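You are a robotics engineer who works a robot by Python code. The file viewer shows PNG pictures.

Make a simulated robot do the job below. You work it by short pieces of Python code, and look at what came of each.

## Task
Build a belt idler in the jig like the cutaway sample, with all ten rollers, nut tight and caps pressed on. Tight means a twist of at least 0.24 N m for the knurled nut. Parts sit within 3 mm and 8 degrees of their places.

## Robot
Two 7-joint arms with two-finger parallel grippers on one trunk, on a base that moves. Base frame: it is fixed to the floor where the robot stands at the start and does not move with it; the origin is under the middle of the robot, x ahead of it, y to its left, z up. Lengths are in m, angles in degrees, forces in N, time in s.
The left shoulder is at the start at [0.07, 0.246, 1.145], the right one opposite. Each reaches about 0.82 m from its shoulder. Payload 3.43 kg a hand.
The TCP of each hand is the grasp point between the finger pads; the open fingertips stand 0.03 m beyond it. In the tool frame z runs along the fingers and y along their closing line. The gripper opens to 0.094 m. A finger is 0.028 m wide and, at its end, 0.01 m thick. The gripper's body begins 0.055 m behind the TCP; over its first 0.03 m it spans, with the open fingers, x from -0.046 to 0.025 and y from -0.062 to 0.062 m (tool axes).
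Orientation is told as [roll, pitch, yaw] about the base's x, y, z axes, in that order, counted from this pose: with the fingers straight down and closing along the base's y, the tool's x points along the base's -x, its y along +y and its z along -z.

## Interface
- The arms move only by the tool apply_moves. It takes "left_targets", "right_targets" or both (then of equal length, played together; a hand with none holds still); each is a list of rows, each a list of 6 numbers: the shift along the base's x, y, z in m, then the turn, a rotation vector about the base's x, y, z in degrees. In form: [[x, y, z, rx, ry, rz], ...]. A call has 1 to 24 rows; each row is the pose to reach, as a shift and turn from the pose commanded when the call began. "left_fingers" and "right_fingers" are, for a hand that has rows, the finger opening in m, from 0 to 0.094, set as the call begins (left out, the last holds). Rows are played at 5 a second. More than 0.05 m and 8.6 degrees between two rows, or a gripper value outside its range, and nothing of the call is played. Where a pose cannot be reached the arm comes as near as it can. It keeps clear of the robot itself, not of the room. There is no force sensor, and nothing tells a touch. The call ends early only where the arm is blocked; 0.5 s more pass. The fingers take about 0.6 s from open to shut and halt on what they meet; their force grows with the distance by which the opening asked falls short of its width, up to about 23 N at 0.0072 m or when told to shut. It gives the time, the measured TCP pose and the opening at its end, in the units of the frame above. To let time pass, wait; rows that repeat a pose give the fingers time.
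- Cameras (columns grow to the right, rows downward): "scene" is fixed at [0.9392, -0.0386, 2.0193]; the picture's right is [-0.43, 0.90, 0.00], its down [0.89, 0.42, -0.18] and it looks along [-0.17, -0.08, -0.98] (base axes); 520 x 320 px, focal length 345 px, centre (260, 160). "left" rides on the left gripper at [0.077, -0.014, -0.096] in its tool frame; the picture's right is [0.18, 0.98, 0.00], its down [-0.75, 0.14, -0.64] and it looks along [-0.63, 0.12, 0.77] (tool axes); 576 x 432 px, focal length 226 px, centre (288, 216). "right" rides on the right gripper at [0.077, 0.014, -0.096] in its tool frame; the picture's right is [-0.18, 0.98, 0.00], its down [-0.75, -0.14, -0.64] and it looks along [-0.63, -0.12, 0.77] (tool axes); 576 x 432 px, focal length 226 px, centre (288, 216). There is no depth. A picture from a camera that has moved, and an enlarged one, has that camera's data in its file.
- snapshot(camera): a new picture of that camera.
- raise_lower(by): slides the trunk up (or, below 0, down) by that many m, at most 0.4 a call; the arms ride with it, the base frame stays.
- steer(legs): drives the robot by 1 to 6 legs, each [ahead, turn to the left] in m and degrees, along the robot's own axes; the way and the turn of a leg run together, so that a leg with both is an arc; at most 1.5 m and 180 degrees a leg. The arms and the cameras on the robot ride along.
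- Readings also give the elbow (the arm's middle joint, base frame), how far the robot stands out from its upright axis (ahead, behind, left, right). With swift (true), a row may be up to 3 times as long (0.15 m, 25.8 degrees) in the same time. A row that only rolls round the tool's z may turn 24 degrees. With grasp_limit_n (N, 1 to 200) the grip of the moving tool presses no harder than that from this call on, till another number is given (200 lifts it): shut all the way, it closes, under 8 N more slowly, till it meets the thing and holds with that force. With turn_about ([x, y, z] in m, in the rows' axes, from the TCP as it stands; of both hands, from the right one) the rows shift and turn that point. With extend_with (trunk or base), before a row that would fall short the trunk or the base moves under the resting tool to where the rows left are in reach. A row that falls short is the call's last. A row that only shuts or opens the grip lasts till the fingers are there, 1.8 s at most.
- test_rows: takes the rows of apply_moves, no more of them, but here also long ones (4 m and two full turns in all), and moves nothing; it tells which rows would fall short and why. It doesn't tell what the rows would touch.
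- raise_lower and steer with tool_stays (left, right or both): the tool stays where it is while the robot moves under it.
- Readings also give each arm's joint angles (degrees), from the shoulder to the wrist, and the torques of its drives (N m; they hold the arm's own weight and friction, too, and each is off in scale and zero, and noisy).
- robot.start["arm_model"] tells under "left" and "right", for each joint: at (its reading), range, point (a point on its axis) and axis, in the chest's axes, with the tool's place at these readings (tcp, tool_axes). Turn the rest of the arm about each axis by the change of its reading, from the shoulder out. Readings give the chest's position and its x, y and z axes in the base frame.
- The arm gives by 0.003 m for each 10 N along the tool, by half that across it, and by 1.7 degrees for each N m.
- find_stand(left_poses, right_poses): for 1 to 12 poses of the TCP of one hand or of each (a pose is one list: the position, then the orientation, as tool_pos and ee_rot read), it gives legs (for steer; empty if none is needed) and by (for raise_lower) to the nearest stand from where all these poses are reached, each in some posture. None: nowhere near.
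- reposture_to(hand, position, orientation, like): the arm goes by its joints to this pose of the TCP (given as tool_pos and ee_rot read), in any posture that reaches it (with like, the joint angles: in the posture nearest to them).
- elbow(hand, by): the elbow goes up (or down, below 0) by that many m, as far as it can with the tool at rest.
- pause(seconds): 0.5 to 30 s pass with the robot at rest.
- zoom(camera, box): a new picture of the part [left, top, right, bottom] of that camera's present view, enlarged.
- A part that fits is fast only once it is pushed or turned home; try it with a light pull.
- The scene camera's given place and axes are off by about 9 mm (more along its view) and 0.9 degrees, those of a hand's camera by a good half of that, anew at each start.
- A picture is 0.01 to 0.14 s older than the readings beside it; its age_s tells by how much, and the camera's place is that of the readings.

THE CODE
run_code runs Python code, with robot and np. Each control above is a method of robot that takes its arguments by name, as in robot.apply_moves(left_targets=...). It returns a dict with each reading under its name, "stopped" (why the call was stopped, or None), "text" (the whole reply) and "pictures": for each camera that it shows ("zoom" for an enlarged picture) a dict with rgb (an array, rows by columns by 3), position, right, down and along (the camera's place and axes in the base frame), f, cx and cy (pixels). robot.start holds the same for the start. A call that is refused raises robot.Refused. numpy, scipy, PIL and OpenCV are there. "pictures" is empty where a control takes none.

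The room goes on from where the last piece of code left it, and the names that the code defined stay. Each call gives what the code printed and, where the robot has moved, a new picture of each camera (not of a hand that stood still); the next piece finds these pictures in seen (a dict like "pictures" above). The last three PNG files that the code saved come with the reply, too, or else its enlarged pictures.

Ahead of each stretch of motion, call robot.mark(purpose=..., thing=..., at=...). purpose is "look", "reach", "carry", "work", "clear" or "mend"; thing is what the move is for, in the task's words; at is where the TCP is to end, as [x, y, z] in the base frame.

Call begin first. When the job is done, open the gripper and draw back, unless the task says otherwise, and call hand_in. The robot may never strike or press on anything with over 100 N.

Request:
begin()

```text
The code runs in /workdir/runs/start0.
clock: 0.0
left_tool_pos: [0.5053, 0.2128, 1.193]
left_ee_rot: [0.0, 0.0, 0.0]
left_finger_gap: 0.0941
left_joint angles: [160.8, 17.7, 23.4, 86.4, 6.9, -99.1, 51.6]
left_joint torques: [10.16, -1.08, 4.27, -7.58, 0.02, 0.08, -0.06]
left_elbow: [0.1893, 0.3208, 1.4007]
right_tool_pos: [0.3984, -0.1462, 1.1876]
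right_ee_rot: [0.0, 0.0, 0.0]
right_finger_gap: 0.0939
right_joint angles: [150.0, 40.5, 61.8, 108.5, 98.2, 112.5, -159.5]
right_joint torques: [10.6, -1.83, 5.78, -5.23, -0.06, 0.12, -0.03]
right_elbow: [0.2029, -0.4155, 1.3436]
trunk travel left (down, up): [-0.725, 0.115]
robot x, y, heading: [0.0006, 0.0013, -0.0]
stands out: [0.565, 0.272, 0.395, 0.49]
chest position: [-0.0001, 0.0006, 1.1453]
chest axes: [[1.0, 0.0, -0.0001], [0.0, 1.0, 0.0], [0.0001, 0.0, 1.0]]
at 0 s; pictures: scene, right, left
```

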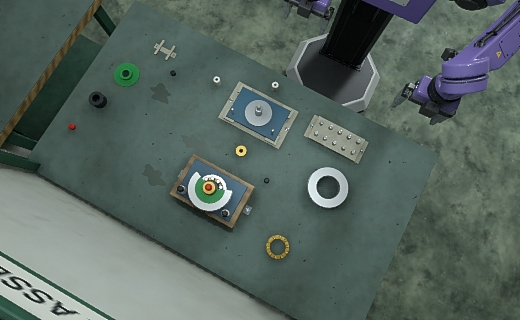

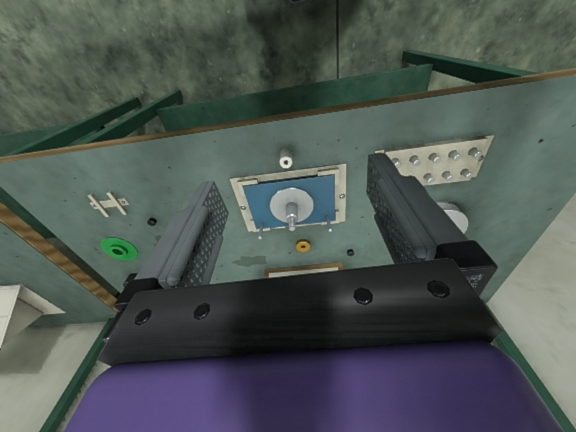

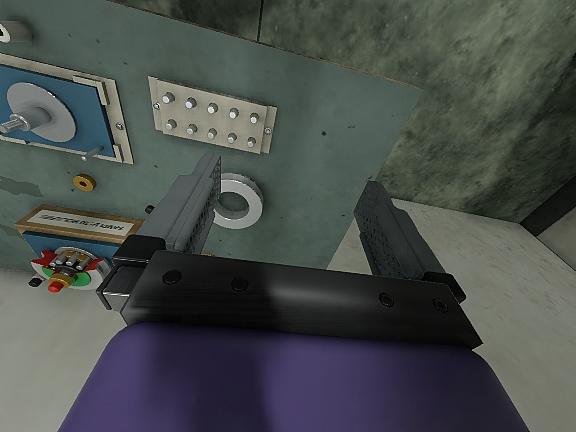

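```python
import numpy as np
from PIL import Image
print(robot.start.keys())
for k,v in robot.start['pictures'].items():
    print(k, {a:(b if a!='rgb' else b.shape) for a,b in v.items()})
print(robot.start['arm_model'])
r=robot.zoom(camera='scene', box=[160,145,270,235])
Image.fromarray(r['pictures']['zoom']['rgb']).save('a.png')
print(r['text'])
r=robot.zoom(camera='scene', box=[205,65,315,165])
Image.fromarray(r['pictures']['zoom']['rgb']).save('b.png')
r=robot.zoom(camera='scene', box=[55,30,195,140])
Image.fromarray(r['pictures']['zoom']['rgb']).save('c.png')
```

```text
dict_keys(['stopped', 'text', 'clock', 'left_tool_pos', 'left_ee_rot', 'left_finger_gap', 'left_joint angles', 'left_joint torques', 'left_elbow', 'right_tool_pos', 'right_ee_rot', 'right_finger_gap', 'right_joint angles', 'right_joint torques', 'right_elbow', 'trunk travel left (down, up)', 'robot x, y, heading', 'stands out', 'chest position', 'chest axes', 'pictures', 'arm_model'])
scene {'position': array([ 0.9392, -0.0386,  2.0193]), 'right': array([-0.4312,  0.9022,  0.    ]), 'down': array([ 0.8868,  0.4239, -0.1844]), 'along': array([-0.1663, -0.0795, -0.9829]), 'f': 345.1, 'cx': 260.0, 'cy': 160.0, 'age_s': 0.128, 'rgb': (320, 520, 3)}
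right {'position': array([ 0.3232, -0.1302,  1.2826]), 'right': array([1.851e-01, 9.827e-01, 5.000e-04]), 'down': array([ 0.7541, -0.1424,  0.6411]), 'along': array([ 0.6301, -0.1183, -0.7675]), 'f': 226.2, 'cx': 288.0, 'cy': 216.0, 'age_s': 0.117, 'rgb': (432, 576, 3)}
left {'position': array([0.4301, 0.1994, 1.2889]), 'right': array([-0.185 ,  0.9827, -0.0011]), 'down': array([0.754 , 0.1427, 0.6411]), 'along': array([ 0.6302,  0.1178, -0.7674]), 'f': 226.2, 'cx': 288.0, 'cy': 216.0, 'age_s': 0.134, 'rgb': (432, 576, 3)}
{'left': {'at': [160.76, 17.75, 23.38, 86.38, 6.92, -99.12, 51.58], 'range': [[-66.0, 170.0], [-23.0, 147.0], [-147.0, 147.0], [2.0, 144.0], [-164.0, 164.0], [-164.0, 164.0], [-172.0, 172.0]], 'point': [[0.0699, 0.1771, 0.0001], [0.0699, 0.2463, 0.0001], [0.0971, 0.2728, 0.0782], [0.1876, 0.3233, 0.2549], [0.2941, 0.2948, 0.2678], [0.5044, 0.2134, 0.2381], [0.5044, 0.2134, 0.1831]], 'axis': [[0.0, -1.0, 0.0], [-0.9442, 0.0, 0.3293], [-0.3137, -0.3048, -0.8993], [0.2825, 0.8742, -0.3949], [-0.9245, 0.3579, 0.1309], [-0.6786, -0.5382, 0.4998], [-0.0005, 0.0, 1.0]], 'slides': [False, False, False, False, False, False, False], 'tcp': [0.5045, 0.2134, 0.0481], 'tool_axes': [[-1.0, -0.0001, -0.0005], [-0.0001, 1.0, 0.0], [0.0005, 0.0, -1.0]]}, 'right': {'at': [150.0, 40.51, 61.82, 108.49, 98.2, 112.53, -159.47], 'range': [[-66.0, 170.0], [-23.0, 147.0], [-147.0, 147.0], [2.0, 144.0], [-164.0, 164.0], [-164.0, 164.0], [-172.0, 172.0]], 'point': [[0.0699, -0.1771, 0.0001], [0.0699, -0.2463, 0.0001], [0.1029, -0.3027, 0.0573], [0.2005, -0.4145, 0.1984], [0.2754, -0.3364, 0.2234], [0.398, -0.1449, 0.2319], [0.398, -0.1449, 0.1769]], 'axis': [[0.0, -1.0, 0.0], [0.8661, 0.0, -0.4999], [0.3801, -0.6496, 0.6585], [-0.61, 0.3591, 0.7064], [0.5388, 0.8416, 0.0375], [-0.3038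, 0.8111, -0.4998], [-0.0001, 0.0004, -1.0]], 'slides': [False, False, False, False, False, False, False], 'tcp': [0.398, -0.1449, 0.0419], 'tool_axes': [[-1.0, -0.0001, 0.0001], [-0.0001, 1.0, 0.0004], [-0.0001, 0.0004, -1.0]]}}
3.56 times; it has an f, cx and cy of its own
at 0 s; pictures: a.png, b.png, c.png
```

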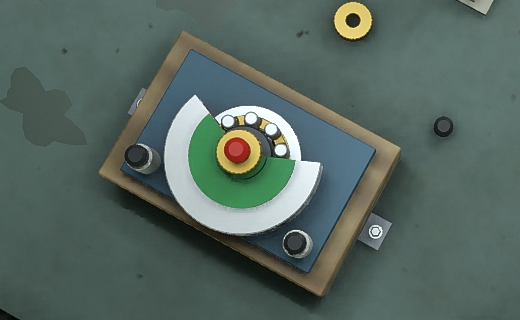

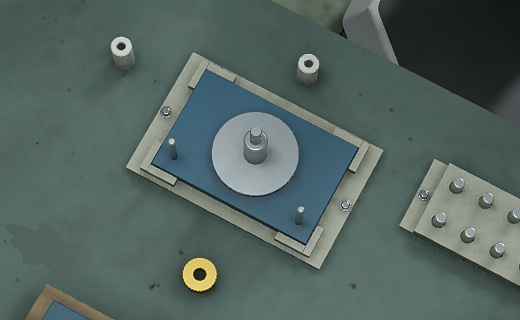

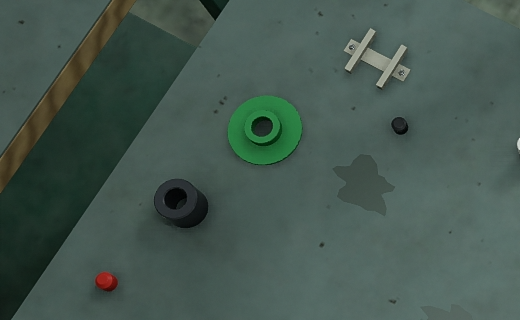

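```python
def Z(cam, box, name):
    r=robot.zoom(camera=cam, box=box)
    p=r['pictures']['zoom']
    Image.fromarray(p['rgb']).save(name)
    return p
p1=Z('left',[10,195,150,300],'a.png')
p2=Z('scene',[255,105,375,265],'b.png')
p3=Z('scene',[175,160,240,215],'c.png')
print({a:(b if a!='rgb' else b.shape) for a,b in p1.items()})
```

```text
{'position': array([0.4301, 0.1994, 1.2889]), 'right': array([-0.185 ,  0.9827, -0.0011]), 'down': array([0.754 , 0.1427, 0.6411]), 'along': array([ 0.6302,  0.1178, -0.7674]), 'f': 930.6, 'cx': 1143.8, 'cy': 86.4, 'age_s': 0.134, 'rgb': (432, 576, 3)}
at 0 s; pictures: a.png, b.png, c.png
```

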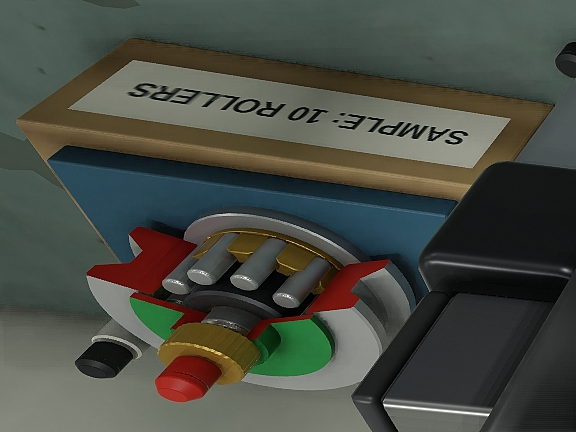

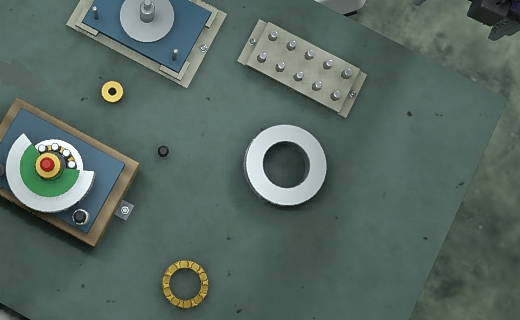

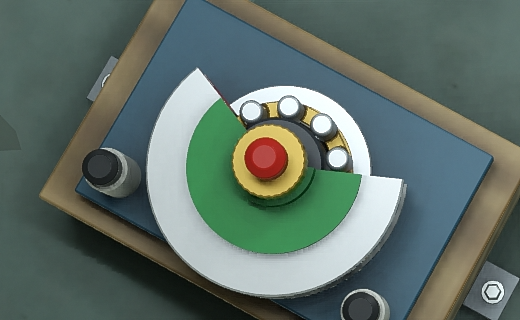

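```python
def ZM(cam, centers, w, name, cols=3, scale=1.0):
    ims=[]; ps=[]
    for (u,v) in centers:
        H,W=(320,520) if cam=='scene' else (432,576)
        h=w*H/W
        r=robot.zoom(camera=cam, box=[u-w/2,v-h/2,u+w/2,v+h/2])
        p=r['pictures']['zoom']; ps.append(p); ims.append(p['rgb'])
    h,w_=ims[0].shape[:2]
    rows=(len(ims)+cols-1)//cols
    M=np.zeros((rows*h,cols*w_,3),np.uint8)
    for i,im in enumerate(ims):
        M[(i//cols)*h:(i//cols+1)*h,(i%cols)*w_:(i%cols+1)*w_]=im
    Im=Image.fromarray(M)
    if scale!=1: Im=Im.resize((int(Im.width*scale),int(Im.height*scale)),Image.LANCZOS)
    Im.save(name)
    return ps
ps=ZM('scene',[(278,247),(328,187),(336,138),(258,114),(126,74),(90,110)],80,'a.png',cols=3)
ps2=ZM('left',[(65,270),(45,115),(185,115),(240,125),(235,200),(85,180)],96,'b.png',cols=3)
ps3=ZM('right',[(290,205),(118,245),(110,205),(440,162),(286,160),(320,250)],96,'c.png',cols=3)
```

```text
Traceback (most recent call last):
  File "code3", line 19, in <module>
    ps2=ZM('left',[(65,270),(45,115),(185,115),(240,125),(235,200),(85,180)],96,'b.png',cols=3)
  File "code3", line 7, in ZM
    r=robot.zoom(camera=cam, box=[u-w/2,v-h/2,u+w/2,v+h/2])
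Refused: -3.0 is not a number from 0 to 576
at 0 s; pictures: a.png
```

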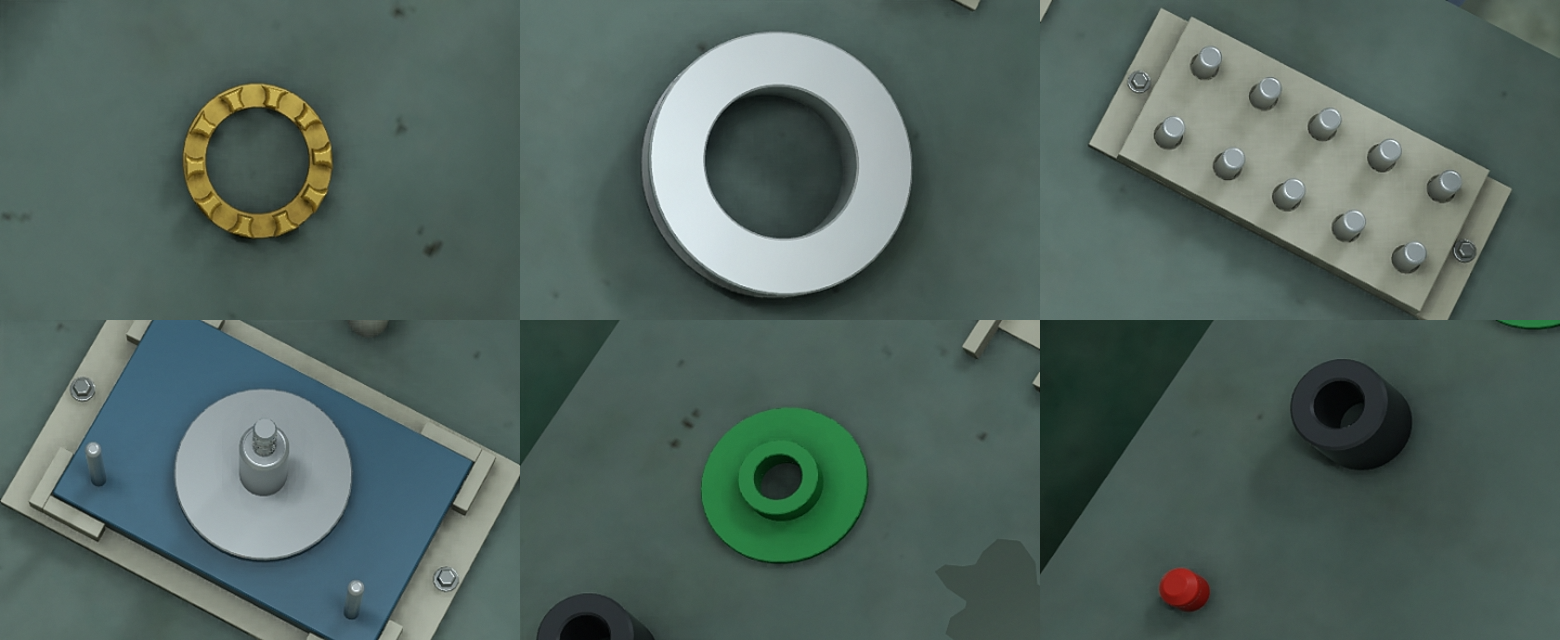

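```python
ps2=ZM('left',[(65,270),(48,115),(185,115),(240,125),(235,200),(85,180)],96,'b.png',cols=3)
ps3=ZM('right',[(290,205),(118,245),(110,205),(440,162),(286,160),(320,250)],96,'c.png',cols=3)
```

```text
at 0 s; pictures: b.png, c.png
```

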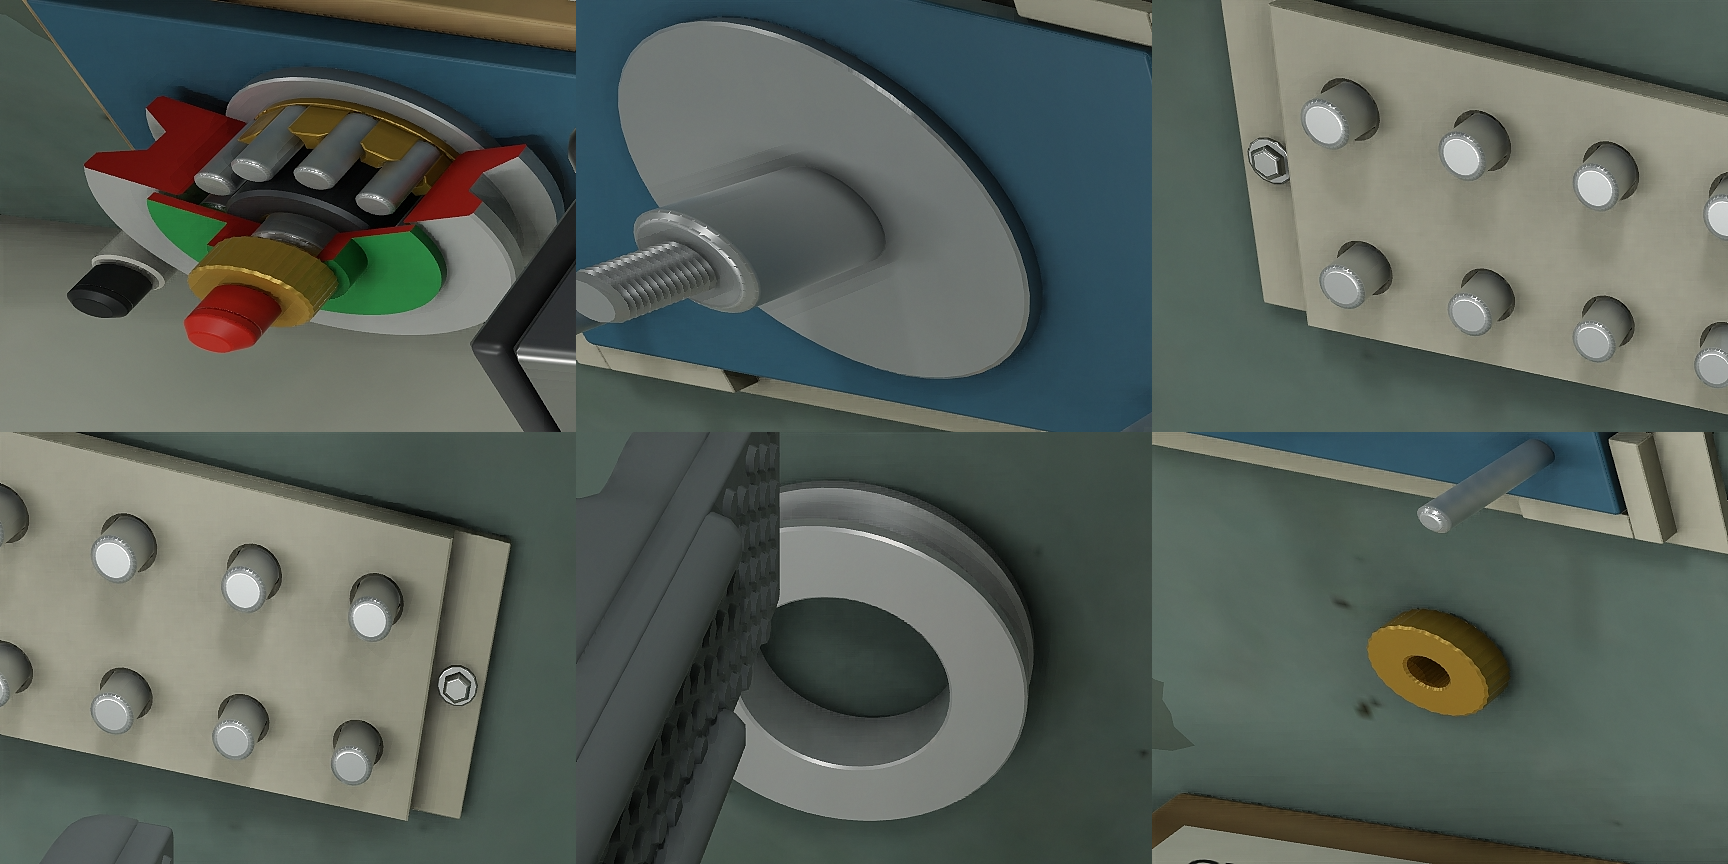

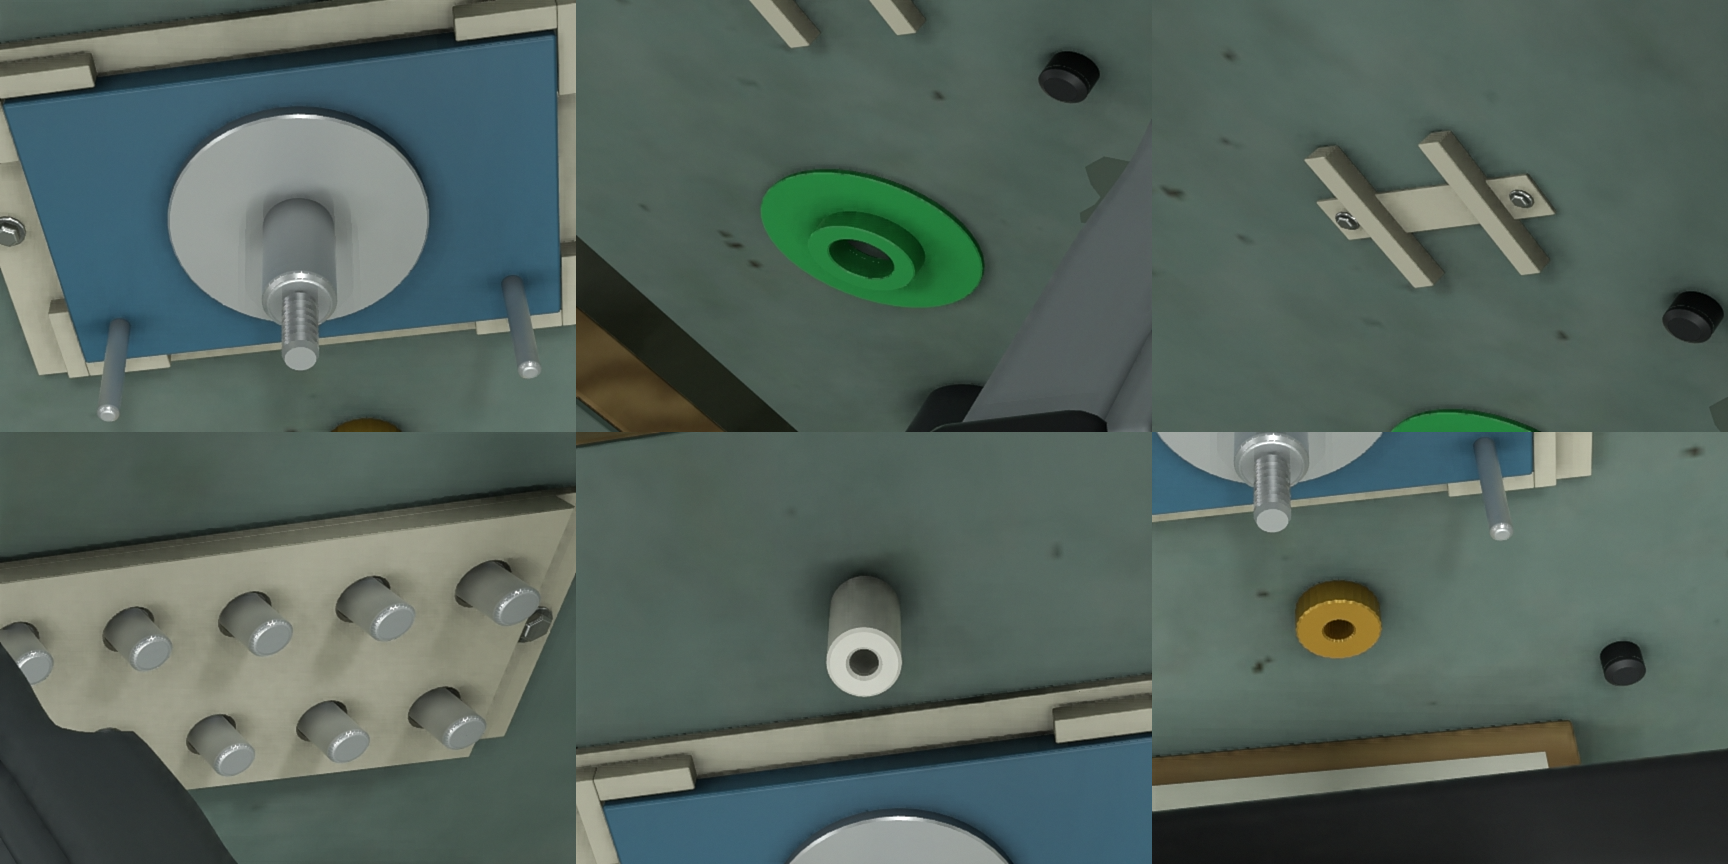

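```python
def ray(p,u,v):
    d=p['along']+p['right']*(u-p['cx'])/p['f']+p['down']*(v-p['cy'])/p['f']
    return np.array(p['position']), d/np.linalg.norm(d)
def proj(p,X):
    X=np.asarray(X,float)-p['position']
    z=X@p['along']
    return np.stack([p['cx']+p['f']*(X@p['right'])/z, p['cy']+p['f']*(X@p['down'])/z],-1)
def tri(obs):
    A=np.zeros((3,3));b=np.zeros(3)
    R=[ray(*o) for o in obs]
    for o,d in R:
        M=np.eye(3)-np.outer(d,d);A+=M;b+=M@o
    X=np.linalg.solve(A,b)
    return X,[round(1000*np.linalg.norm(np.cross(X-o,d)),1) for o,d in R]
def onz(p,u,v,z):
    o,d=ray(p,u,v); return o+d*(z-o[2])/d[2]
np.set_printoptions(precision=4,suppress=True,linewidth=150)
T={'axtip':[(ps[3],264,109),(ps2[1],21,300),(ps3[0],300,357)],
'postP':[(ps[3],355,268),(ps2[5],282,85),(ps3[0],529,369)],
'postM':[(ps[3],93,129),(ps3[0],108,412)],
'nut':[(ps2[5],273,238),(ps3[5],186,197)],
'r_near_last':[(ps[2],408,181),(ps2[3],371,187),(ps3[3],517,173)],
'r_far_last':[(ps[2],372,253),(ps2[3],351,333),(ps3[3],463,299)],
'green':[(ps[4],258,157),(ps3[1],285,257)],
}
for k,o in T.items():
    print(k,*tri(o))
    if len(o)==3: print('   hands only',*tri(o[1:]))
```

```text
axtip [ 0.6121 -0.1868  0.966 ] [np.float64(17.5), np.float64(8.8), np.float64(10.0)]
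   hands only [ 0.6146 -0.177   0.965 ] [np.float64(1.1), np.float64(1.1)]
postP [ 0.6566 -0.1136  0.94  ] [np.float64(17.6), np.float64(9.1), np.float64(9.8)]
   hands only [ 0.6582 -0.1037  0.9397] [np.float64(1.1), np.float64(1.1)]
postM [ 0.6475 -0.265   0.9473] [np.float64(13.7), np.float64(13.7)]
nut [ 0.7528 -0.1719  0.8893] [np.float64(0.9), np.float64(0.9)]
r_near_last [0.5525 0.1556 0.9114] [np.float64(16.8), np.float64(10.7), np.float64(7.2)]
   hands only [0.554  0.1661 0.9093] [np.float64(0.1), np.float64(0.1)]
r_far_last [0.5945 0.1538 0.9106] [np.float64(16.9), np.float64(10.4), np.float64(7.4)]
   hands only [0.5959 0.164  0.9092] [np.float64(0.4), np.float64(0.4)]
green [ 0.6822 -0.6701  0.8906] [np.float64(15.1), np.float64(15.1)]
at 0 s; pictures: none, as the robot has not moved
```

```python
pf=ZM('left',[(205,185),(385,205)],130,'a.png',cols=2)
pf2=ZM('right',[(200,215),(395,185)],130,'b.png',cols=2)
ps4=ZM('scene',[(170,58),(246,88),(254,165),(335,70),(400,150),(110,25)],80,'c.png',cols=3)
```

```text
at 0 s; pictures: a.png, b.png, c.png
```

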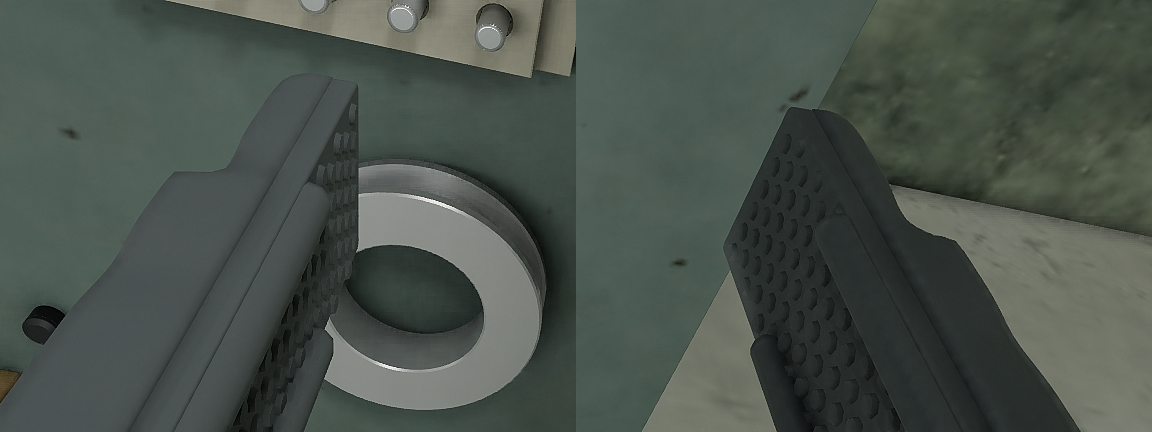

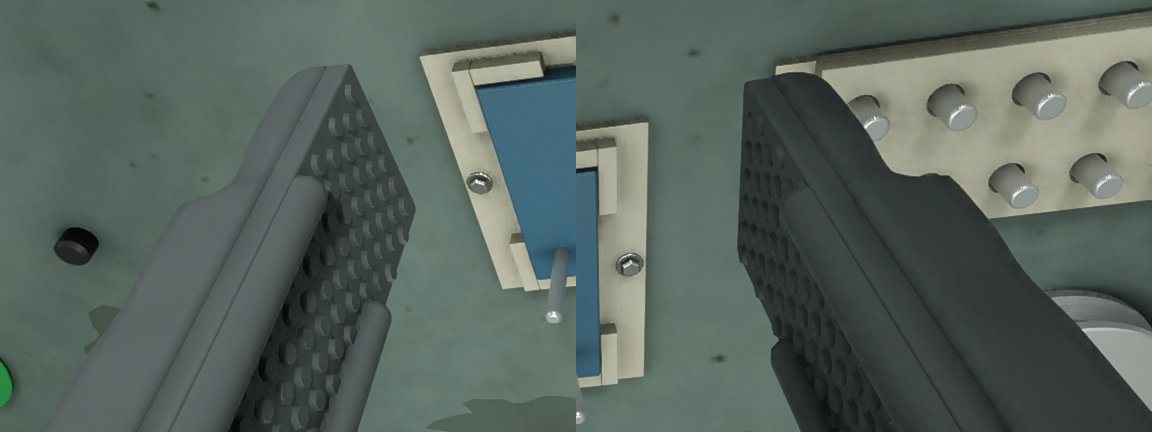

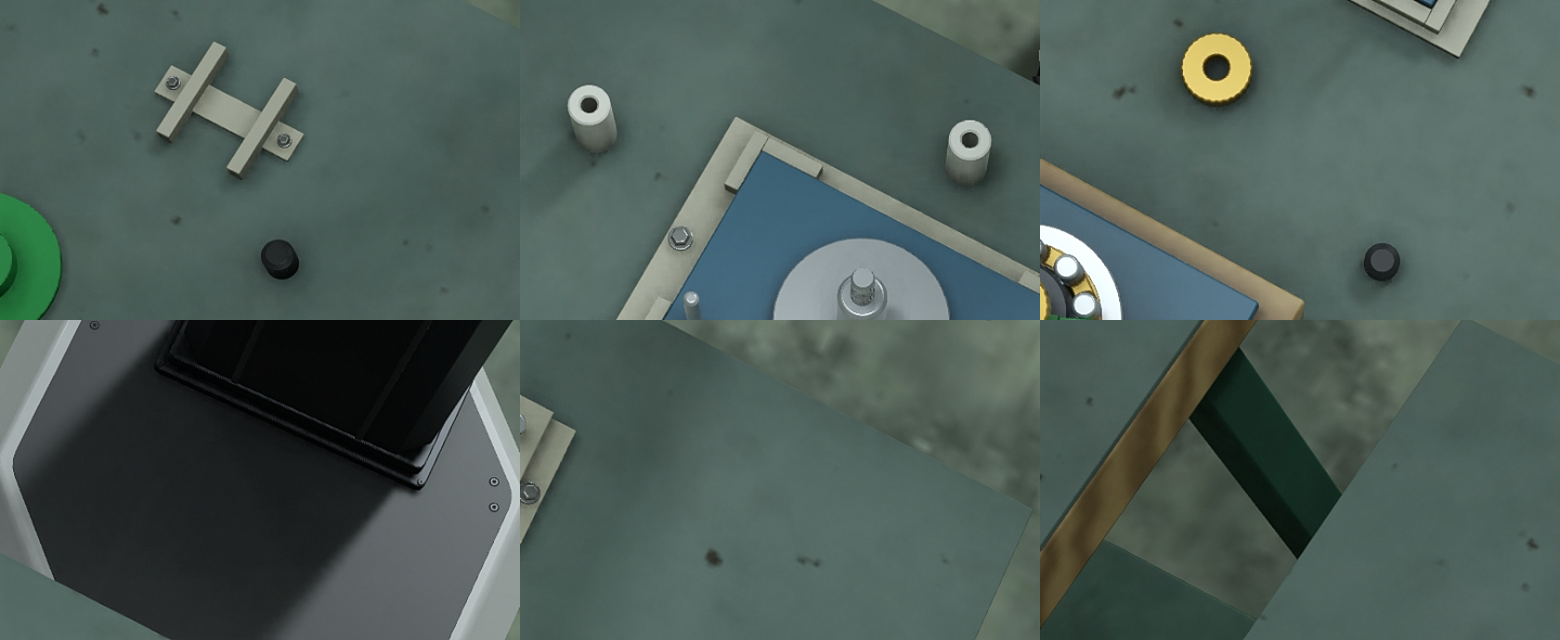

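```python
import time, cv2, pickle
from scipy.spatial.transform import Rotation as Rot
def hires(cam, k=4, region=None):
    """stitched k-times enlarged picture (whole view or region [l,t,r,b])"""
    H,W=(320,520) if cam=='scene' else (432,576)
    w,h=W/k,H/k
    if region is None: region=[0,0,W,H]
    l,t,r_,b=region
    nx=int(np.ceil((r_-l)/w-1e-6)); ny=int(np.ceil((b-t)/h-1e-6))
    l=min(max(0,(l+r_)/2-nx*w/2),W-nx*w); t=min(max(0,(t+b)/2-ny*h/2),H-ny*h)
    l=float(int(l));t=float(int(t))
    M=np.zeros((ny*H,nx*W,3),np.uint8); p0=None
    for j in range(ny):
        for i in range(nx):
            p=robot.zoom(camera=cam,box=[l+i*w,t+j*h,l+(i+1)*w,t+(j+1)*h])['pictures']['zoom']
            M[j*H:(j+1)*H,i*W:(i+1)*W]=p['rgb']
            if p0 is None: p0=dict(p)
            else:
                e=abs(p['cx']+i*W-p0['cx'])+abs(p['cy']+j*H-p0['cy'])
                if e>0.5: print('tile off',i,j,e)
    p0['rgb']=M; p0['cam']=cam
    return p0
t0=time.time()
S0=hires('scene',4); print(time.time()-t0)
L0=hires('left',4); R0=hires('right',4); print(time.time()-t0)
Image.fromarray(S0['rgb']).save('a.png');Image.fromarray(L0['rgb'][:1300]).save('b.png');Image.fromarray(R0['rgb'][:1300]).save('c.png')
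print({a:b for a,b in S0.items() if a!='rgb'})
print({a:b for a,b in L0.items() if a!='rgb'})
r=robot.snapshot(camera='left'); print(r.keys(), r['text'])
```

```text
4.871105670928955
18.045209646224976
{'position': array([ 0.9392, -0.0386,  2.0193]), 'right': array([-0.4312,  0.9022,  0.    ]), 'down': array([ 0.8868,  0.4239, -0.1844]), 'along': array([-0.1663, -0.0795, -0.9829]), 'f': 1380.6, 'cx': 1040.0, 'cy': 640.0, 'age_s': 0.128, 'cam': 'scene'}
{'position': array([0.4301, 0.1994, 1.2889]), 'right': array([-0.185 ,  0.9827, -0.0011]), 'down': array([0.754 , 0.1427, 0.6411]), 'along': array([ 0.6302,  0.1178, -0.7674]), 'f': 904.8, 'cx': 1152.0, 'cy': 864.0, 'age_s': 0.134, 'cam': 'left'}
dict_keys(['stopped', 'text', 'taken', 'pictures']) taken
at 0 s; pictures: none, as the robot has not moved
```

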